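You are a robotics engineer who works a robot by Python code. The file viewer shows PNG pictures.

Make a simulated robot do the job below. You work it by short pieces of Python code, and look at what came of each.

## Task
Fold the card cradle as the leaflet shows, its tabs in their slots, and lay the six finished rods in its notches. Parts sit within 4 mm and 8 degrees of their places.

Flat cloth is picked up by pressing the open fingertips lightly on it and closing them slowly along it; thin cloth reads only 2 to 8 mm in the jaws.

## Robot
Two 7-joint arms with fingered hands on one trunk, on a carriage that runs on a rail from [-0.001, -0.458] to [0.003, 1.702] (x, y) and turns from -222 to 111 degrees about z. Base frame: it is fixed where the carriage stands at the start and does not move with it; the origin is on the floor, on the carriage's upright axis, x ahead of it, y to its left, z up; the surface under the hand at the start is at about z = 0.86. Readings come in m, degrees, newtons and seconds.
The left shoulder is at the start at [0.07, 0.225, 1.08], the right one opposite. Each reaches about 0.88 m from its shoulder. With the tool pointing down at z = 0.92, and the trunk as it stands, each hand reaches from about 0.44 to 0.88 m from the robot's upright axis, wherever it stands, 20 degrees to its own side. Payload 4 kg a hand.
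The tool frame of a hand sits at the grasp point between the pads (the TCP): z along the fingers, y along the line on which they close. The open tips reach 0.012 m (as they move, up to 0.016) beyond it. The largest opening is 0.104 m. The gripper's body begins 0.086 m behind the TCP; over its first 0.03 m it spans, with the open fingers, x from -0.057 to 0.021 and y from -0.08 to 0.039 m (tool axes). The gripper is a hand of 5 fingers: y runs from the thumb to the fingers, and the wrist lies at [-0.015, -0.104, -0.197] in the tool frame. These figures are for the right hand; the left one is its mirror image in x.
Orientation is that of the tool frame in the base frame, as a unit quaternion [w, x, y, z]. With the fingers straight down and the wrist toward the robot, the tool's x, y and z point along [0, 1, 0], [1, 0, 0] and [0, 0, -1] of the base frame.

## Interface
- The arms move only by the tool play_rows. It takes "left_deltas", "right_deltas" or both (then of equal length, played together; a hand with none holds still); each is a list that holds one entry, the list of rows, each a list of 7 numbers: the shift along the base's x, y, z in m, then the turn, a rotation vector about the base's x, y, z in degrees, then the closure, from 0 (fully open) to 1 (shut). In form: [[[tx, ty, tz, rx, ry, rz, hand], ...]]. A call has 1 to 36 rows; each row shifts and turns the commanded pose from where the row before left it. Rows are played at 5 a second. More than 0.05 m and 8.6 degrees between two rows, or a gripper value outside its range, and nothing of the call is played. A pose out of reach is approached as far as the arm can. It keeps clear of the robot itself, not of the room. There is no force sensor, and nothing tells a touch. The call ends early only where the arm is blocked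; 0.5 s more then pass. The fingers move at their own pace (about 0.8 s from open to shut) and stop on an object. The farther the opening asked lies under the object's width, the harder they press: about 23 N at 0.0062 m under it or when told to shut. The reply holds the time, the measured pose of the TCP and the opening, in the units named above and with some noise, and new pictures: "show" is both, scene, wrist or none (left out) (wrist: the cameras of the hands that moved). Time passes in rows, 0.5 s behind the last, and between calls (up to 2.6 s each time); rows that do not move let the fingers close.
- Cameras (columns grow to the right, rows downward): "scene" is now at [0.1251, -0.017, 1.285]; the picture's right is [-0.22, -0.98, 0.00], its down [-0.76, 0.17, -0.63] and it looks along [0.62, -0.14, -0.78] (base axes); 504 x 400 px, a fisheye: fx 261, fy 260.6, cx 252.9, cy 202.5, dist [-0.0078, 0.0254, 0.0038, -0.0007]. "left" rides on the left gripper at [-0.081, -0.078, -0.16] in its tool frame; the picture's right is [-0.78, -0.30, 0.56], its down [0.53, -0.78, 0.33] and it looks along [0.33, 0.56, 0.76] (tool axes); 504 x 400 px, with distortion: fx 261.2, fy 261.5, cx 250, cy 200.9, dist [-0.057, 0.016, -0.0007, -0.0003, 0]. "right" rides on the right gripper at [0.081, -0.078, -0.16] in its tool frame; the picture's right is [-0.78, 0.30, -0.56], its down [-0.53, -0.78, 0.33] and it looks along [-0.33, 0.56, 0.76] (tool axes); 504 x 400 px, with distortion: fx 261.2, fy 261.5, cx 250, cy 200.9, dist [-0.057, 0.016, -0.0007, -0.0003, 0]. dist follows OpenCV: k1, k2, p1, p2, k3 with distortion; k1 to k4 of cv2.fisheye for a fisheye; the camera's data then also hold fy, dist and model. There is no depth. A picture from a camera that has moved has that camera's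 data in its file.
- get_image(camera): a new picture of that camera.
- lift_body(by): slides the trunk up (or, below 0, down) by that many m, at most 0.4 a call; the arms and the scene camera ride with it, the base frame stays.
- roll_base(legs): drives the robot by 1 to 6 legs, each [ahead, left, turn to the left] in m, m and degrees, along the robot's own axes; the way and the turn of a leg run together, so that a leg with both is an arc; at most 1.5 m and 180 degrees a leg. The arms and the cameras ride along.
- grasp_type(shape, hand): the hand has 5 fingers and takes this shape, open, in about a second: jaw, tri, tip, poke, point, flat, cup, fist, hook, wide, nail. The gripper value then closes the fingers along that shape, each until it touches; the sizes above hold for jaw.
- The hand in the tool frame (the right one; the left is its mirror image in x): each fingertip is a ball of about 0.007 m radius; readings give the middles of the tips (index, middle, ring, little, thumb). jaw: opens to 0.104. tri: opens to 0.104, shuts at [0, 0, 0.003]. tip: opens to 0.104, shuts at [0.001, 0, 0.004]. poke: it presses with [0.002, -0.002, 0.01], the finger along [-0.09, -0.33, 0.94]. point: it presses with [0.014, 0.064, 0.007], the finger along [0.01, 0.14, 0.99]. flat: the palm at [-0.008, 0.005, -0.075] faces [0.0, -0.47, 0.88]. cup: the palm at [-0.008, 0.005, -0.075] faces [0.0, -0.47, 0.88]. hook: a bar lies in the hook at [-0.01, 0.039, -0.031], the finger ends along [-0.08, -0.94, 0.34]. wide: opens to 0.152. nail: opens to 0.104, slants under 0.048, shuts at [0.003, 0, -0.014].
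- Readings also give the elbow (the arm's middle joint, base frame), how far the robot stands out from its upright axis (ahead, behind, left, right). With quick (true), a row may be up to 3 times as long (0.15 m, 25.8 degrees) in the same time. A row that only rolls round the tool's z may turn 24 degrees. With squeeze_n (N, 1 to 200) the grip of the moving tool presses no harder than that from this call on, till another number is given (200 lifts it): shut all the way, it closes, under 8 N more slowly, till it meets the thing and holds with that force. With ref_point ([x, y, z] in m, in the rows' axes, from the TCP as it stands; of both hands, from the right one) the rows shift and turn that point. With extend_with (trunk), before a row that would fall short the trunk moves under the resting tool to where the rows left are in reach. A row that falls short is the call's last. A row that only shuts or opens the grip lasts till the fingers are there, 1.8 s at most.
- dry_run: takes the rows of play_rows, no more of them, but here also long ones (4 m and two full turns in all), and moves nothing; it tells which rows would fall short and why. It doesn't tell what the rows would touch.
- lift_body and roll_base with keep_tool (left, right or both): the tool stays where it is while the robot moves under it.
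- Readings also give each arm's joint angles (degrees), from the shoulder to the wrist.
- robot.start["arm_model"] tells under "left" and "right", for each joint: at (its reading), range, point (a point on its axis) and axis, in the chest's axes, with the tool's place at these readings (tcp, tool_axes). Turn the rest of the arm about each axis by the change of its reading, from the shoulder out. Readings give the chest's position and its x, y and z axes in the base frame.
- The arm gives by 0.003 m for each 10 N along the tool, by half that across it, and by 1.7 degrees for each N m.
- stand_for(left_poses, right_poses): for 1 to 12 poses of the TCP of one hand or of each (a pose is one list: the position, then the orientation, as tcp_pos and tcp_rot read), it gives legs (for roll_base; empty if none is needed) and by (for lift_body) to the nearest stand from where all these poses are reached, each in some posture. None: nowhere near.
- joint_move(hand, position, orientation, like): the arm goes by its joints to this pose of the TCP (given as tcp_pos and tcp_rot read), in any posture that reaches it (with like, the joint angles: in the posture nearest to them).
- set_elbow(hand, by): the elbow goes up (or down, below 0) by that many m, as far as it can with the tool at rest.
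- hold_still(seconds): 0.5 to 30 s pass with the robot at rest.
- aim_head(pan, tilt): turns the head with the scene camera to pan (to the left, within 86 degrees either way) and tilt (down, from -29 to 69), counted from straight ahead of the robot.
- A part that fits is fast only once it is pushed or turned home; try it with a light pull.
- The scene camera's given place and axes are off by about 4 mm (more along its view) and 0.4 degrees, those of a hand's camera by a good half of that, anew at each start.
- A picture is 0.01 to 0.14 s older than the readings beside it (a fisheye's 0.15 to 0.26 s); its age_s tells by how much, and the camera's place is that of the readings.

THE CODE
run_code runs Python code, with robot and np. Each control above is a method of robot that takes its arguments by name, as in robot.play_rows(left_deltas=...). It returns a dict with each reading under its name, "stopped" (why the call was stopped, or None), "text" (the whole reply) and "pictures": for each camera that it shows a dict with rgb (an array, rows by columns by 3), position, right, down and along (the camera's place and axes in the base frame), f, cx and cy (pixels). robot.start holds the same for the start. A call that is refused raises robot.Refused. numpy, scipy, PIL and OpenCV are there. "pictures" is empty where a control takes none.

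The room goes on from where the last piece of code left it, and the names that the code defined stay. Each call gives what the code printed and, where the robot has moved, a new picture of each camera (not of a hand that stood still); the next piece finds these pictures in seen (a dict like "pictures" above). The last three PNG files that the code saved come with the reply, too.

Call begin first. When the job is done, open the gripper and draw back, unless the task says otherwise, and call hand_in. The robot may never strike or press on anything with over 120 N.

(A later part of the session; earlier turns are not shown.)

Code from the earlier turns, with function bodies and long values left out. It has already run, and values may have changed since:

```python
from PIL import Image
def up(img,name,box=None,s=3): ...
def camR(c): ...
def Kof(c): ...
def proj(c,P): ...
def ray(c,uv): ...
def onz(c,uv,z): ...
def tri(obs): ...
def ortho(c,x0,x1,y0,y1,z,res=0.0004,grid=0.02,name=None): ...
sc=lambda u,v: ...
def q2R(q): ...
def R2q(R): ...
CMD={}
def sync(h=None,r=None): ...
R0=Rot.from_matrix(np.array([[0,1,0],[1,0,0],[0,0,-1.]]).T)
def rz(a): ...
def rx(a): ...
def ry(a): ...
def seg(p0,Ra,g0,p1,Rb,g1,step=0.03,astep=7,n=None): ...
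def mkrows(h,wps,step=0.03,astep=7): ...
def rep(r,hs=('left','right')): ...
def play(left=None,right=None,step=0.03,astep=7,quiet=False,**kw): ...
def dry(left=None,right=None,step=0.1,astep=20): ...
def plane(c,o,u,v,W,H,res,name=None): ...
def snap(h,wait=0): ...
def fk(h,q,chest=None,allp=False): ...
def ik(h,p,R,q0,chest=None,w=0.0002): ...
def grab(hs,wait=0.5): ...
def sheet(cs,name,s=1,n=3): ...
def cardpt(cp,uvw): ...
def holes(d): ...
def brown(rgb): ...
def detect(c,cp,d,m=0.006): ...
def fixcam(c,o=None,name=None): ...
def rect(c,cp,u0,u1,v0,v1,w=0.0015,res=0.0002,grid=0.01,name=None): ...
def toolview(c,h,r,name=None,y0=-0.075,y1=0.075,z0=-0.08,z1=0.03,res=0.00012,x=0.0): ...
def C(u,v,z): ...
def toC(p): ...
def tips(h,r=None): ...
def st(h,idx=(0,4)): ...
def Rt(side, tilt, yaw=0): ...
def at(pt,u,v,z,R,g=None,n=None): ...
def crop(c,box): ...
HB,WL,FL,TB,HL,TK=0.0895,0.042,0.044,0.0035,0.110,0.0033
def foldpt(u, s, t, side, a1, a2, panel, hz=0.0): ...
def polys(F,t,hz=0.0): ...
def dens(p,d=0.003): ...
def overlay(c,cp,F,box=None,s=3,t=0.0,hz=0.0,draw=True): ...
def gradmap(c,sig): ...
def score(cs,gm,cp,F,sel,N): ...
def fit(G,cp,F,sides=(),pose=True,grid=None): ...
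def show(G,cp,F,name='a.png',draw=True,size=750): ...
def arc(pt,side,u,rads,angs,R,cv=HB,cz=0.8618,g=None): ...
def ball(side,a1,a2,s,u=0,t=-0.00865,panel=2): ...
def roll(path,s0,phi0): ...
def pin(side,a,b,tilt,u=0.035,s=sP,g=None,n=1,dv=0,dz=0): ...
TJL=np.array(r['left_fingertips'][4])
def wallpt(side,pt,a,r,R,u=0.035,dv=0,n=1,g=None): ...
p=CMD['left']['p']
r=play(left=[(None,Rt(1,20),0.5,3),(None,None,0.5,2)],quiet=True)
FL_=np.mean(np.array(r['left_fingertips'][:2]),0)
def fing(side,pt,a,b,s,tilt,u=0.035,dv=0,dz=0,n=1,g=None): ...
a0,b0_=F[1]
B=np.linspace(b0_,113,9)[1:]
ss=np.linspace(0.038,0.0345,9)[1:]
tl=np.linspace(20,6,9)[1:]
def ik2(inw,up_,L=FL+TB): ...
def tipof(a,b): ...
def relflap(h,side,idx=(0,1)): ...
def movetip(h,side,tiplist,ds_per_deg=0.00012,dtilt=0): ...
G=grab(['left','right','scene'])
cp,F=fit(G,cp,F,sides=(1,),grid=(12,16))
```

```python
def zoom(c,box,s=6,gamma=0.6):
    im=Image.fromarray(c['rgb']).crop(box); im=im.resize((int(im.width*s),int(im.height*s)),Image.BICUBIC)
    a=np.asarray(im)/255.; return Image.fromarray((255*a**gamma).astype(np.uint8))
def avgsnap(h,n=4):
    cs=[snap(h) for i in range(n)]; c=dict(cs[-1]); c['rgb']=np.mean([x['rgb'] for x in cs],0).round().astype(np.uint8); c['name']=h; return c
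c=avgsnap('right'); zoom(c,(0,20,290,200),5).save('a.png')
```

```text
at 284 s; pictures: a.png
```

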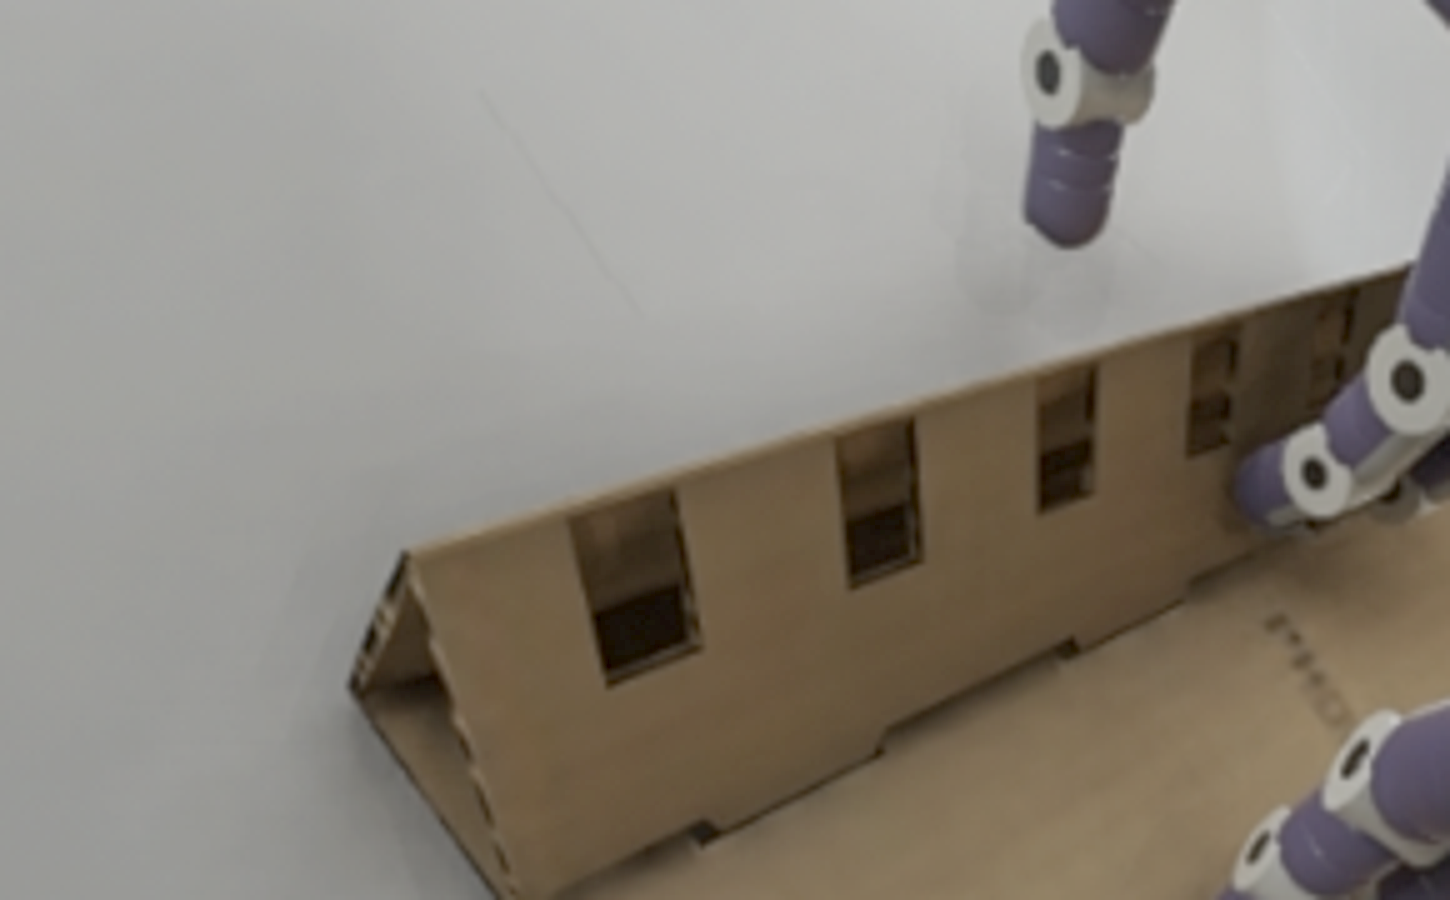

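```python
def rel(h,du,dv,dz,n=2,g=None,R=None): return (CMD[h]['p']+rz(cp[2]).apply([du,dv,dz]),R,g,n)
ims=[]
for d in ((0,0.0025,0),(0,0.0005,-0.0025),(0,0,-0.0025)):
    play(left=[rel('left',*d)],quiet=True); st('left',(0,1)); ims.append(zoom(avgsnap('right',2),(50,80,260,215),3.5))
sheet(ims,'a.png',n=2)
```

```text
l cmd [ 33.6  98.1 883.5] err [ 2.6 -0.8 -0.7] tips [(29.9, 63.7, 881.9), (47.8, 63.9, 882.7)] tool [(-6.4, 33.3, 4.5), (11.5, 33.2, 3.7)]
l cmd [ 33.6  98.6 881. ] err [ 2.7 -0.2  1.6] tips [(30.1, 64.8, 881.7), (48.0, 65.0, 882.6)] tool [(-6.4, 33.3, 4.5), (11.5, 33.2, 3.7)]
l cmd [ 33.6  98.6 878.5] err [ 2.7 -0.8  3.6] tips [(30.1, 64.2, 881.4), (47.9, 64.4, 882.3)] tool [(-6.4, 33.3, 4.5), (11.5, 33.2, 3.7)]
at 287 s; pictures: scene, a.png
```

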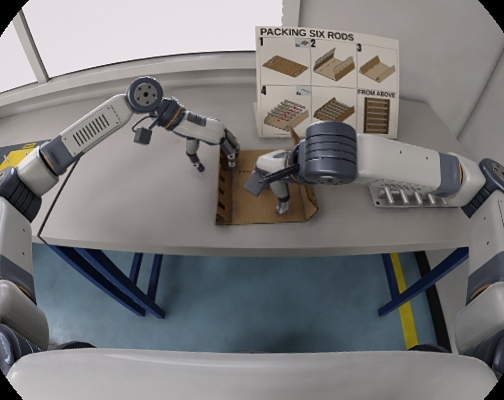

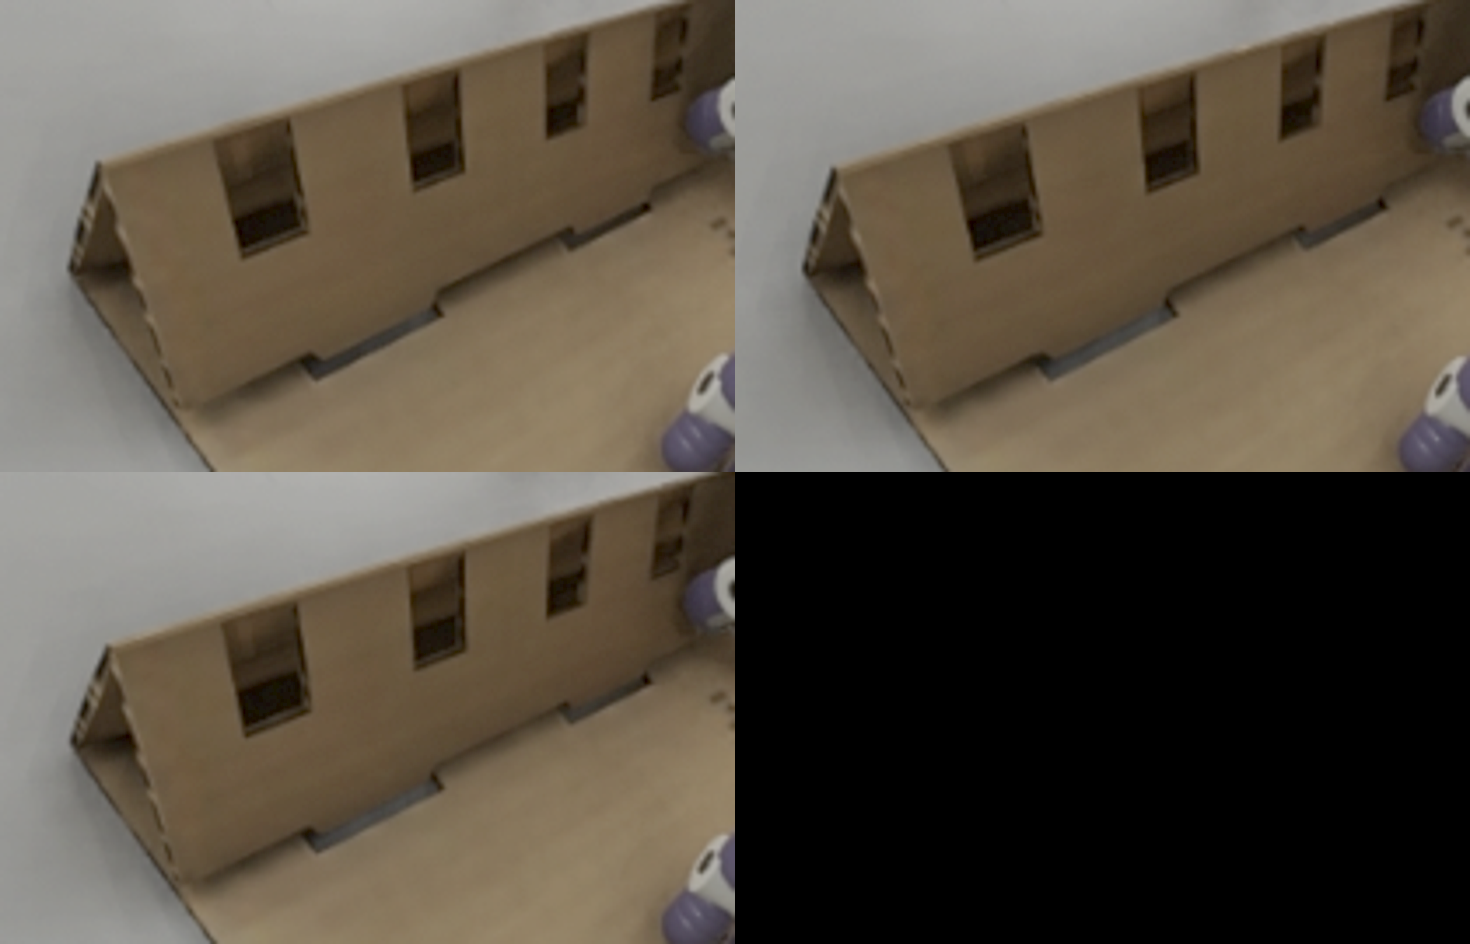

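```python
ims=[]
for d in ((0,-0.0012,0),(0,-0.0012,0),(0,-0.0008,-0.001)):
    play(left=[rel('left',*d)],quiet=True); st('left',(0,1)); ims.append(zoom(avgsnap('right',2),(50,80,260,215),3.5))
sheet(ims,'a.png',n=2)
```

```text
l cmd [ 33.6  97.4 878.5] err [ 2.3 -0.6  3.5] tips [(29.8, 63.2, 881.2), (47.7, 63.5, 882.1)] tool [(-6.4, 33.3, 4.5), (11.5, 33.2, 3.7)]
l cmd [ 33.6  96.2 878.5] err [ 1.8 -0.5  2.5] tips [(29.1, 62.7, 880.4), (46.7, 63.7, 880.8)] tool [(-6.5, 32.7, 4.2), (11.1, 31.9, 3.8)]
l cmd [ 33.6  95.4 877.5] err [3.1 1.  3.2] tips [(31.0, 63.4, 880.0), (48.1, 64.0, 880.4)] tool [(-5.9, 32.7, 4.3), (11.2, 32.2, 3.9)]
at 290 s; pictures: scene, a.png
```

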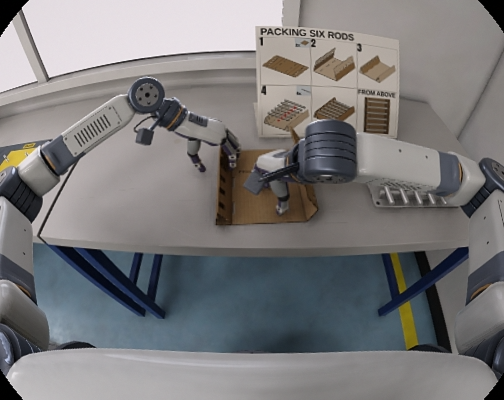

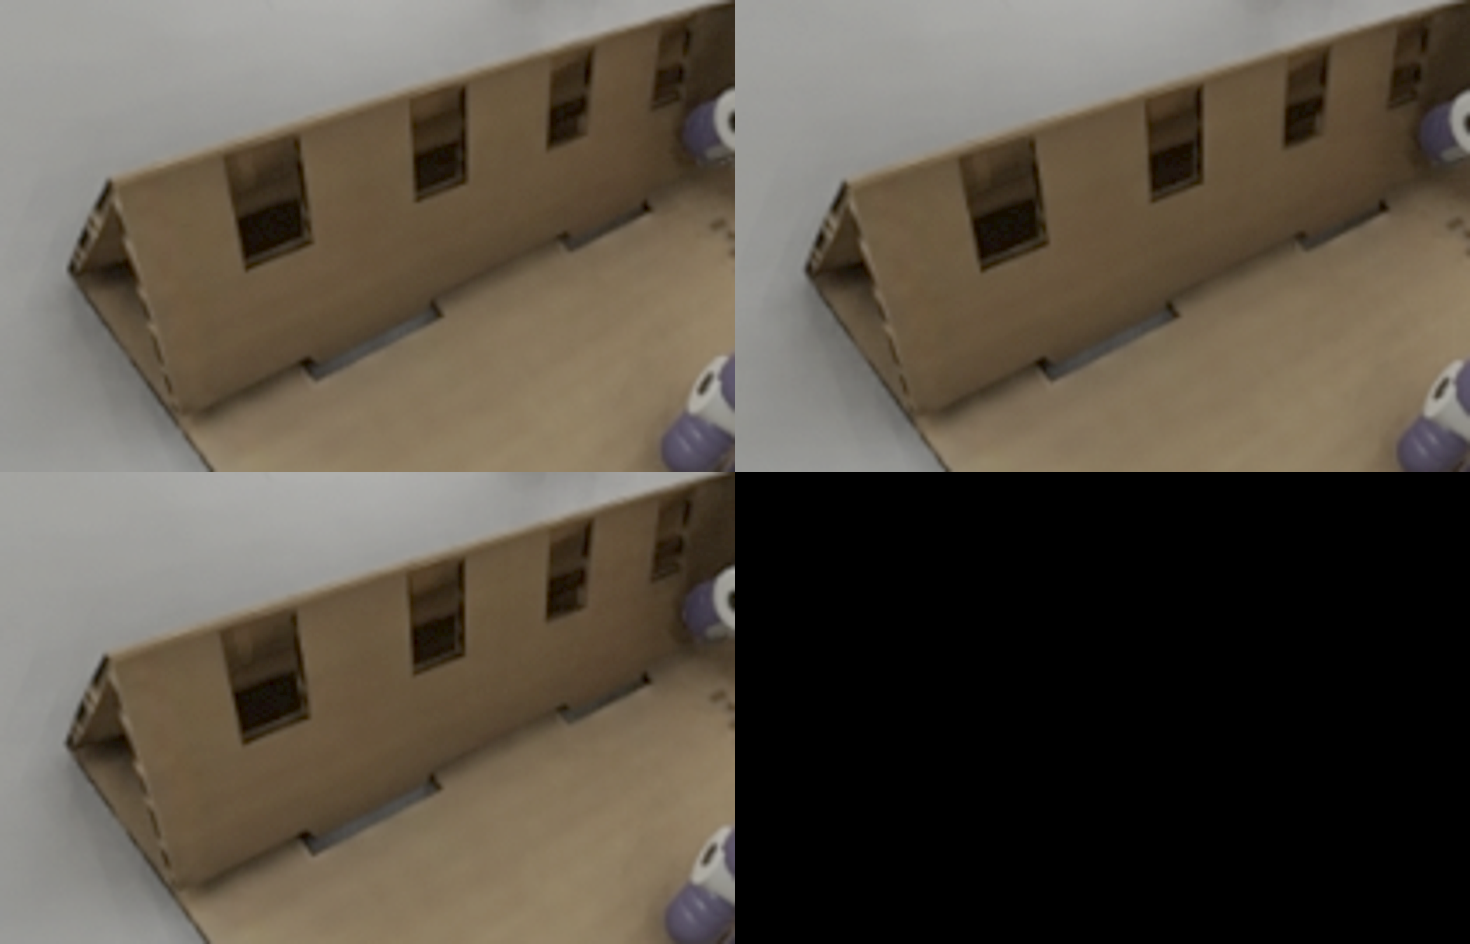

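```python
ims=[]
for d in ((0,-0.002,0.001),(0,-0.003,0.002),(0,-0.004,0.004),(0,-0.005,0.012)):
    play(left=[rel('left',*d)],quiet=True); st('left',(0,1)); ims.append(zoom(avgsnap('right',2),(50,80,260,215),3.5))
sheet(ims,'a.png',n=2)
```

```text
l cmd [ 33.6  93.4 878.5] err [3.2 2.9 1.7] tips [(31.1, 63.2, 879.5), (48.2, 63.9, 879.9)] tool [(-5.9, 32.7, 4.3), (11.2, 32.2, 3.9)]
l cmd [ 33.6  90.4 880.5] err [4.3 1.8 0.7] tips [(32.2, 59.2, 880.3), (49.3, 59.8, 880.7)] tool [(-5.9, 32.7, 4.3), (11.2, 32.2, 3.9)]
l cmd [ 33.6  86.4 884.5] err [2.7 0.2 0.6] tips [(30.7, 53.6, 884.2), (47.8, 54.2, 884.6)] tool [(-5.9, 32.7, 4.3), (11.2, 32.2, 3.9)]
l cmd [ 33.6  81.4 896.5] err [4.6 2.  0.9] tips [(32.5, 50.4, 896.6), (49.6, 51.0, 897.0)] tool [(-5.9, 32.7, 4.3), (11.2, 32.2, 3.9)]
at 293 s; pictures: scene, left, a.png
```

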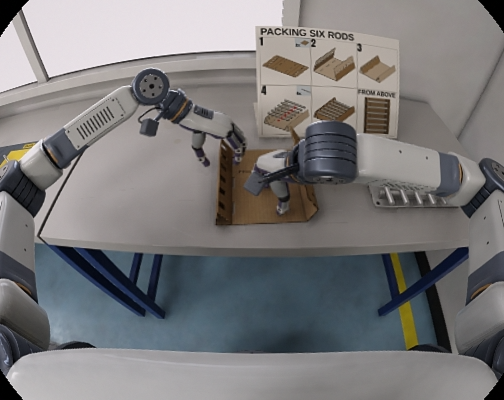

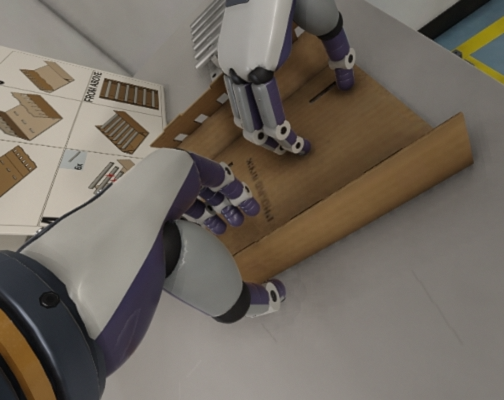

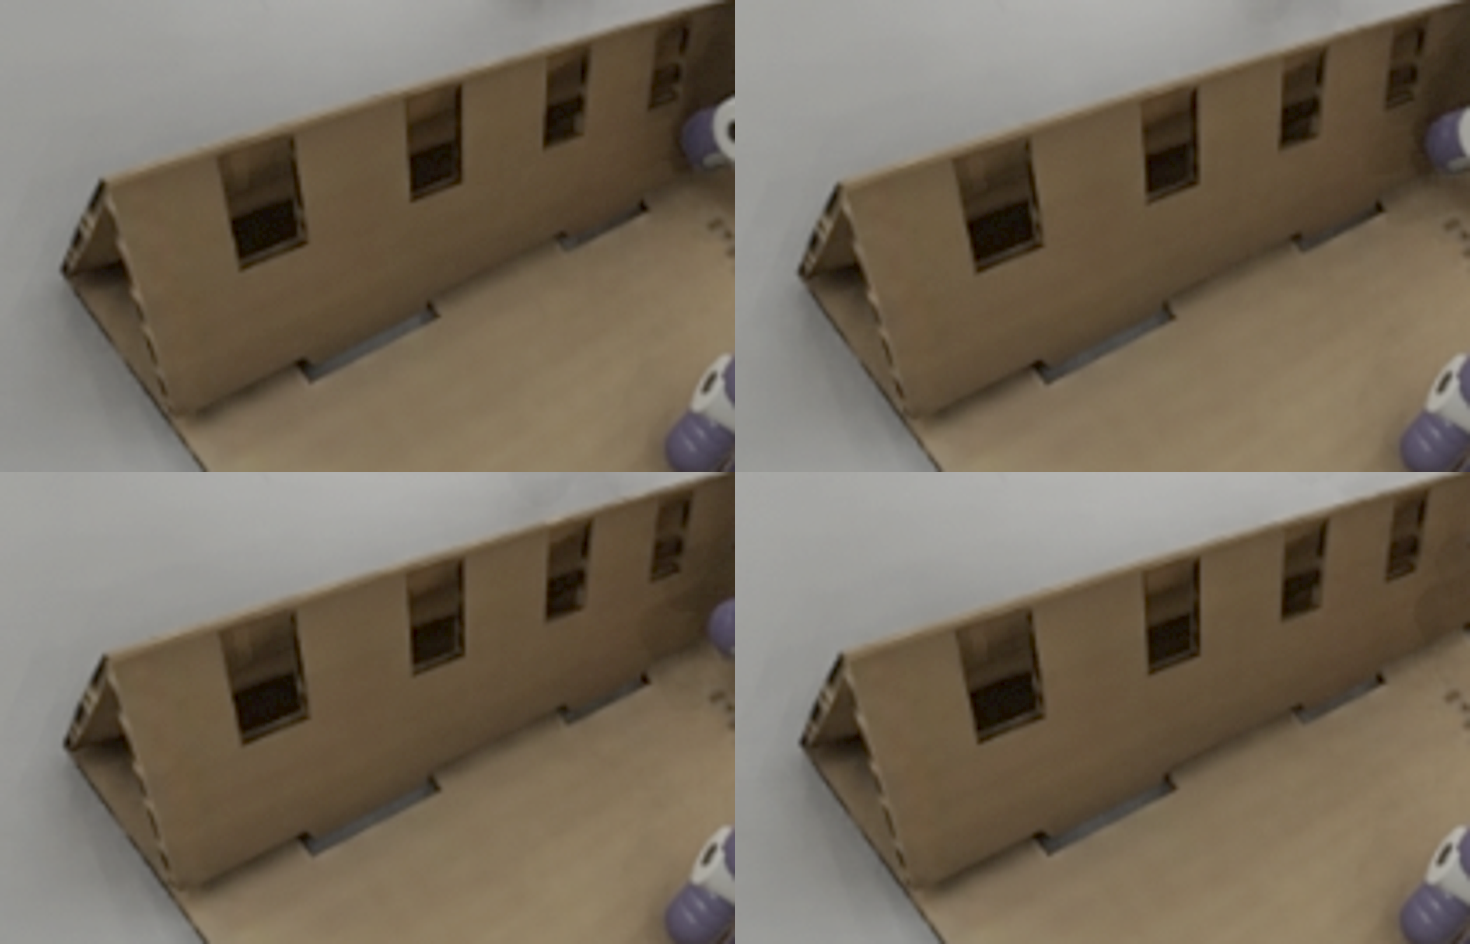

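```python
play(left=[rel('left',0,0.0,0.04,n=2),rel('left',0,0.08,0.07,n=3,g=0.45)],quiet=True)
play(right=[rel('right',0,0.002,0.015,n=3),rel('right',0,0.015,0.06,n=3),rel('right',0,0.015,0.125,n=3)],quiet=True)
play(right=[(C(0.035,-0.13,0.99),Rt(-1,15),0.3)],quiet=True)
r=play(right=[(None,None,0.3,2)],quiet=True); TJ=np.array(r['right_fingertips'][4]); print(TJ)
Rh=rz(cp[2]-20)*R0
w=[(C(-0.057,0.018,0.97),Rh,0.45),(C(-0.057,0.018,0.90),)]
print(dry(left=w+[(C(-0.057,0.018,0.865),)])['text'])
play(left=w)
G=grab(['left','right','scene']); F[1]=[107,134]; F[-1]=[66,62]
cp,F=fit(G,cp,F,sides=(1,-1),grid=(9,12)); show(G,cp,F); st('left',(0,1,3,4))
```

```text
[-0.0005 -0.044   0.0026]
every row is in reach
left fingertips at the last pose, as now bent (base frame): [[0.49, 0.118, 0.861], [0.495, 0.134, 0.861], [0.501, 0.15, 0.865], [0.507, 0.163, 0.877], [0.424, 0.144, 0.862]]
left p [0.4604 0.1296 0.8996] err_mm [ 4.6 -2.9 -0.4] rot [-0.1  0.1 -0.1] w 0.056 J [93.8, 27.7, -90.3, 123.9, 57.1, -82.8, 81.4] elb [0.3804, 0.4971, 1.0979]
fit [0.5143 0.1176 3.2978 0.8618] {-1: [67.4, 59.9], 1: [100.0, 135.2]} 0.739
l cmd [-57.6  18.2 900. ] err [ 4.6 -3.2 -0.6] tips [(-22.3, -3.8, 895.5), (-16.4, 13.4, 895.1), (-2.2, 41.5, 911.9), (-86.3, 28.5, 895.6)] tool [(-6.9, 35.3, 3.9), (11.3, 34.8, 4.2), (42.5, 38.2, -12.6), (0.9, -35.9, 3.8)]
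at 304 s; pictures: scene, right, left, a.png
```

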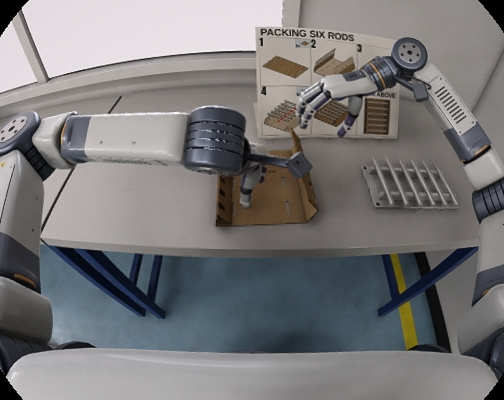

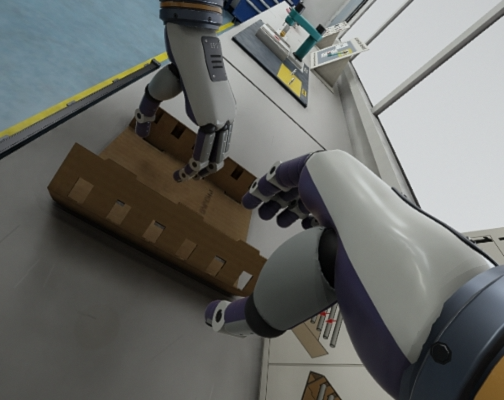

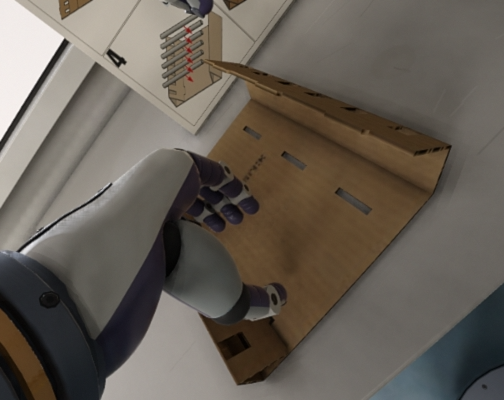

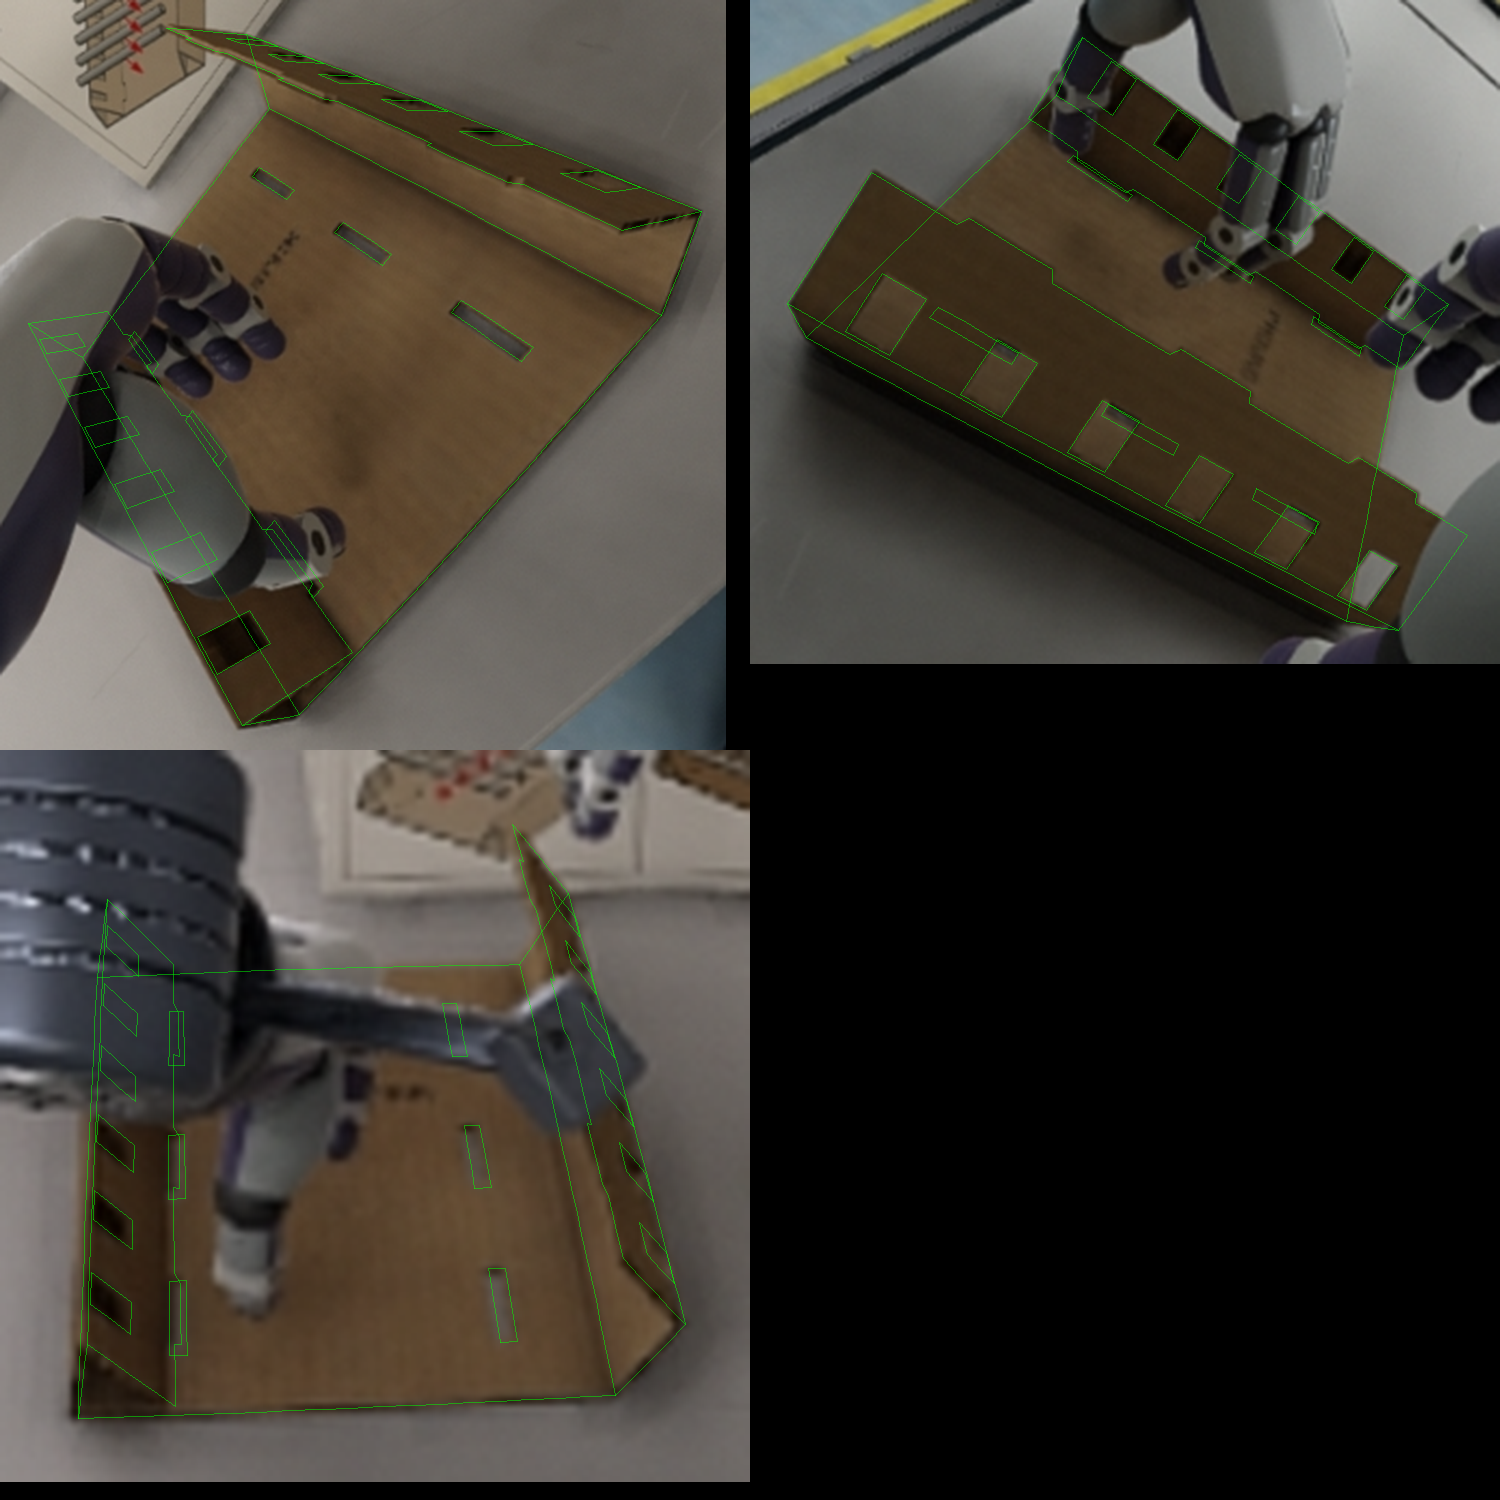

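```python
sync()
Rh=rz(cp[2]-20)*R0
play(left=[(C(-0.055,0.022,0.895),Rh,None,2),(C(-0.055,0.022,0.877),None,None,2),(C(-0.055,0.022,0.866),None,None,4)],quiet=True); st('left',(0,1,3,4))
U=0.035; R19=Rt(-1,19)
play(right=[at(TJ,U,-0.15,0.93,R19),at(TJ,U,-0.135,0.893,R19,n=3),wallpt(-1,TJ,62,0.036,R19,n=3)],quiet=True); st('right')
G=grab(['left','right','scene']); cp,F=fit(G,cp,F,sides=(-1,))
A=np.arange(68,117,6.0); rr=np.linspace(0.036,0.033,len(A)); tl=np.linspace(19,14,len(A))
play(right=[wallpt(-1,TJ,a,r,Rt(-1,t),dv=0.002*min(1,(a-62)/20)) for a,r,t in zip(A,rr,tl)],quiet=True)
G=grab(['left','right','scene']); F[-1]=[112,60]
cp,F=fit(G,cp,F,sides=(-1,),grid=(15,12)); show(G,cp,F); st('right'); print(A[-1])
```

```text
l cmd [-55.  22. 866.] err [-1.1  4.1  8.9] tips [(-25.3, 7.5, 871.3), (-19.5, 24.8, 870.9), (-5.0, 53.0, 887.2), (-89.2, 39.3, 870.9)] tool [(-6.9, 35.3, 3.9), (11.3, 34.8, 4.2), (42.7, 38.9, -12.1), (1.1, -35.6, 3.7)]
r cmd [ 34.5 -73.3 906.3] err [-1.5  2.9  0.7] tips [(26.5, -29.1, 916.5), (33.2, -111.2, 890.2)] tool [(6.8, 42.1, 4.5), (-0.5, -44.0, 2.6)]
fit [0.5142 0.1189 3.4385 0.8618] {-1: [67.9, 59.3], 1: [100.0, 135.2]} 0.674
fit [0.5157 0.1181 3.8249 0.8618] {-1: [118.1, 54.2], 1: [100.0, 135.2]} 0.637
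r cmd [ 32.9 -38.1 908.4] err [ 0.7  0.2 -0.2] tips [(27.4, 4.2, 913.9), (34.6, -79.3, 895.4)] tool [(6.8, 42.1, 4.5), (-1.6, -43.3, 2.5)]
116.0
at 312 s; pictures: scene, right, left, a.png
```

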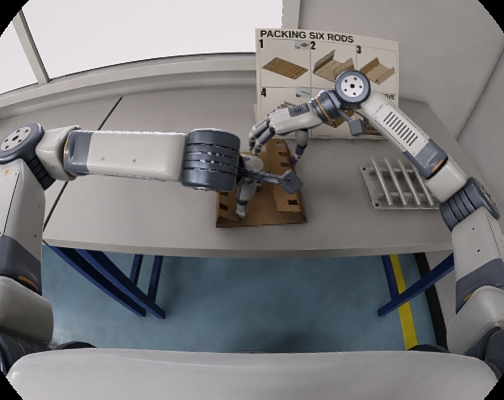

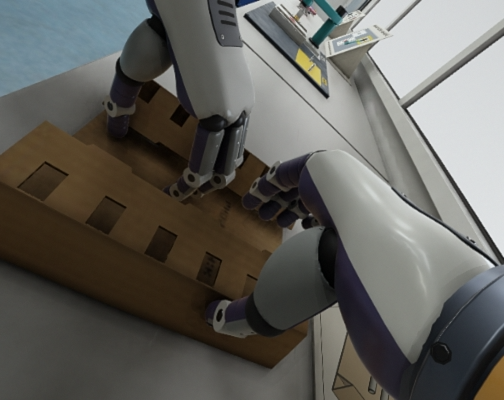

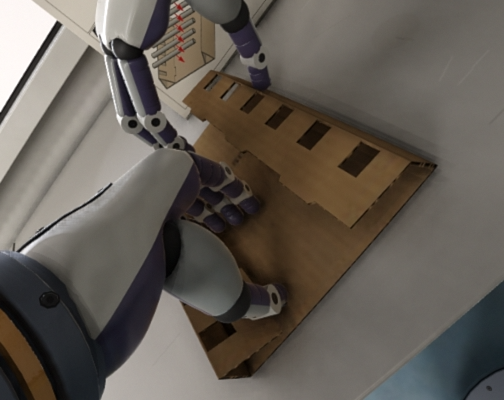

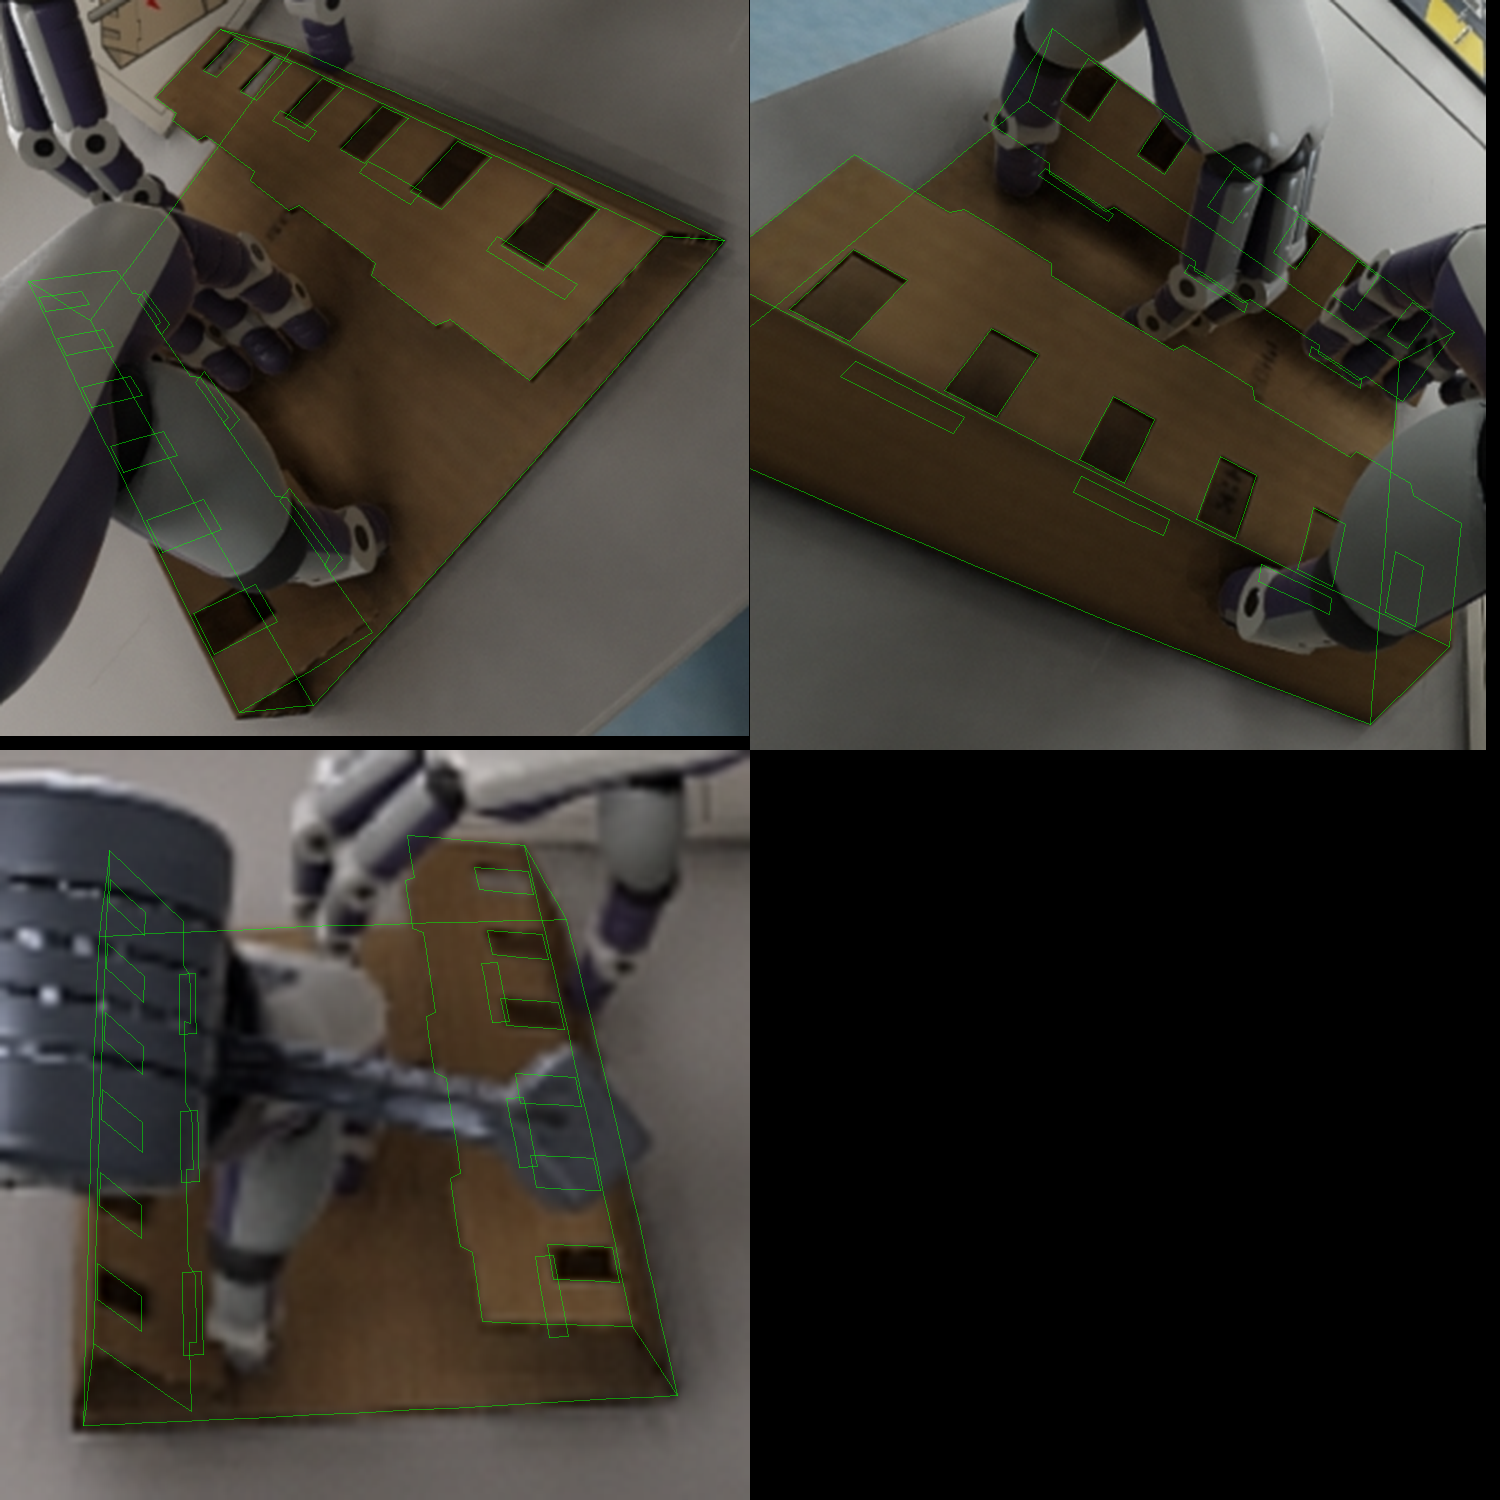

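```python
sheet([zoom(avgsnap('left'),(170,260,330,400),4.5),zoom(avgsnap('right'),(80,50,280,210),3.7),zoom(avgsnap('scene'),(200,170,280,240),9)],'a.png',n=2)
```

```text
at 312 s; pictures: a.png
```

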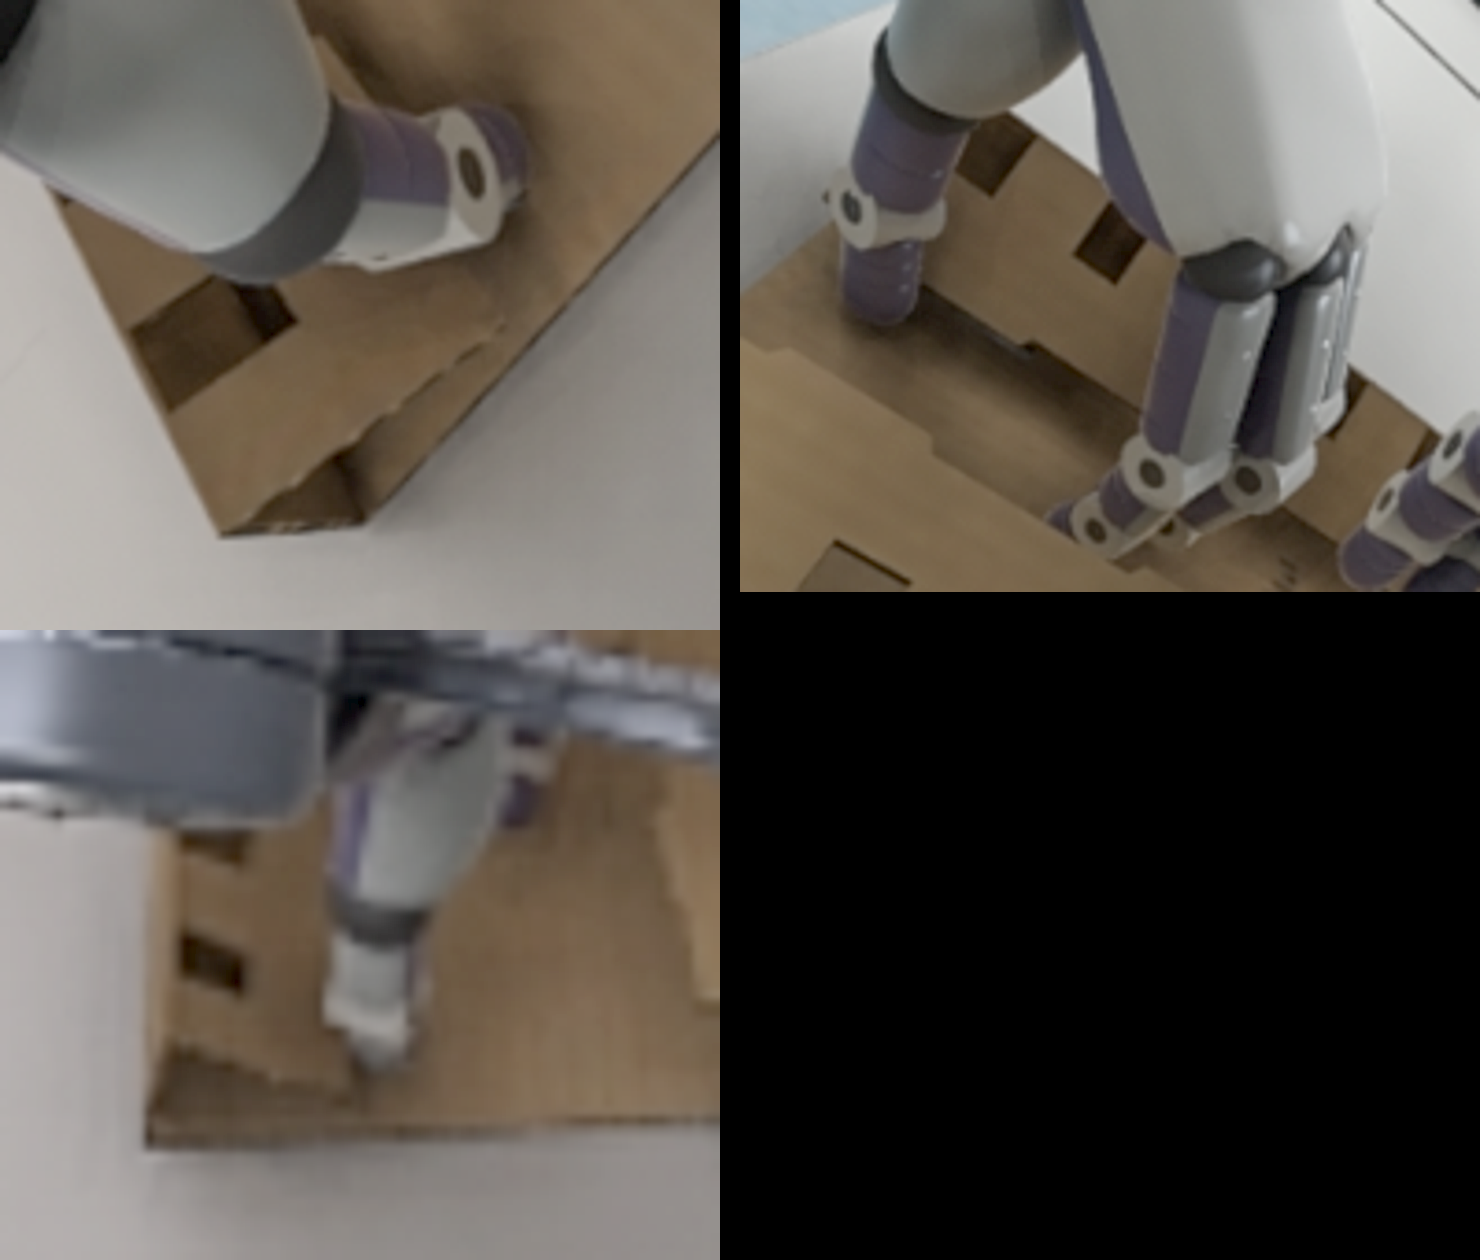

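```python
A=np.arange(121,146,6.0); rr=np.linspace(0.033,0.032,len(A)); tl=np.linspace(13,8,len(A))
play(right=[wallpt(-1,TJ,a,r,Rt(-1,t),dv=0.002) for a,r,t in zip(A,rr,tl)],quiet=True)
G=grab(['left','right','scene'],2); F[-1]=[142,54]; F[1]=[100,115]
cp,F=fit(G,cp,F,sides=(-1,1),grid=(12,16)); show(G,cp,F); st('right'); print(A[-1])
play(right=[wallpt(-1,TJ,a,0.033,Rt(-1,10)) for a in np.arange(140,80,-8)],quiet=True)
G=grab(['left','right','scene'],1); F[-1]=[106,56]
cp,F=fit(G,cp,F,sides=(-1,1),grid=(15,12)); show(G,cp,F,'b.png'); st('right')
```

```text
fit [0.5143 0.1217 5.5817 0.8618] {-1: [136.2, 54.9], 1: [102.9, 100.2]} 0.643
r cmd [ 34.8 -27.8 895.9] err [0.9 1.  1.9] tips [(30.5, 15.8, 899.0), (33.7, -69.7, 889.3)] tool [(6.8, 42.1, 4.5), (0.2, -43.7, 2.7)]
145.0
fit [0.5146 0.1231 5.8228 0.8618] {-1: [97.9, 57.8], 1: [102.5, 111.7]} 0.642
r cmd [ 33.9 -60.2 903.9] err [0.1 1.5 1.3] tips [(27.5, -16.4, 908.1), (34.1, -101.5, 893.1)] tool [(6.8, 42.1, 4.5), (-0.6, -44.2, 4.5)]
at 319 s; pictures: scene, right, left, a.png, b.png
```

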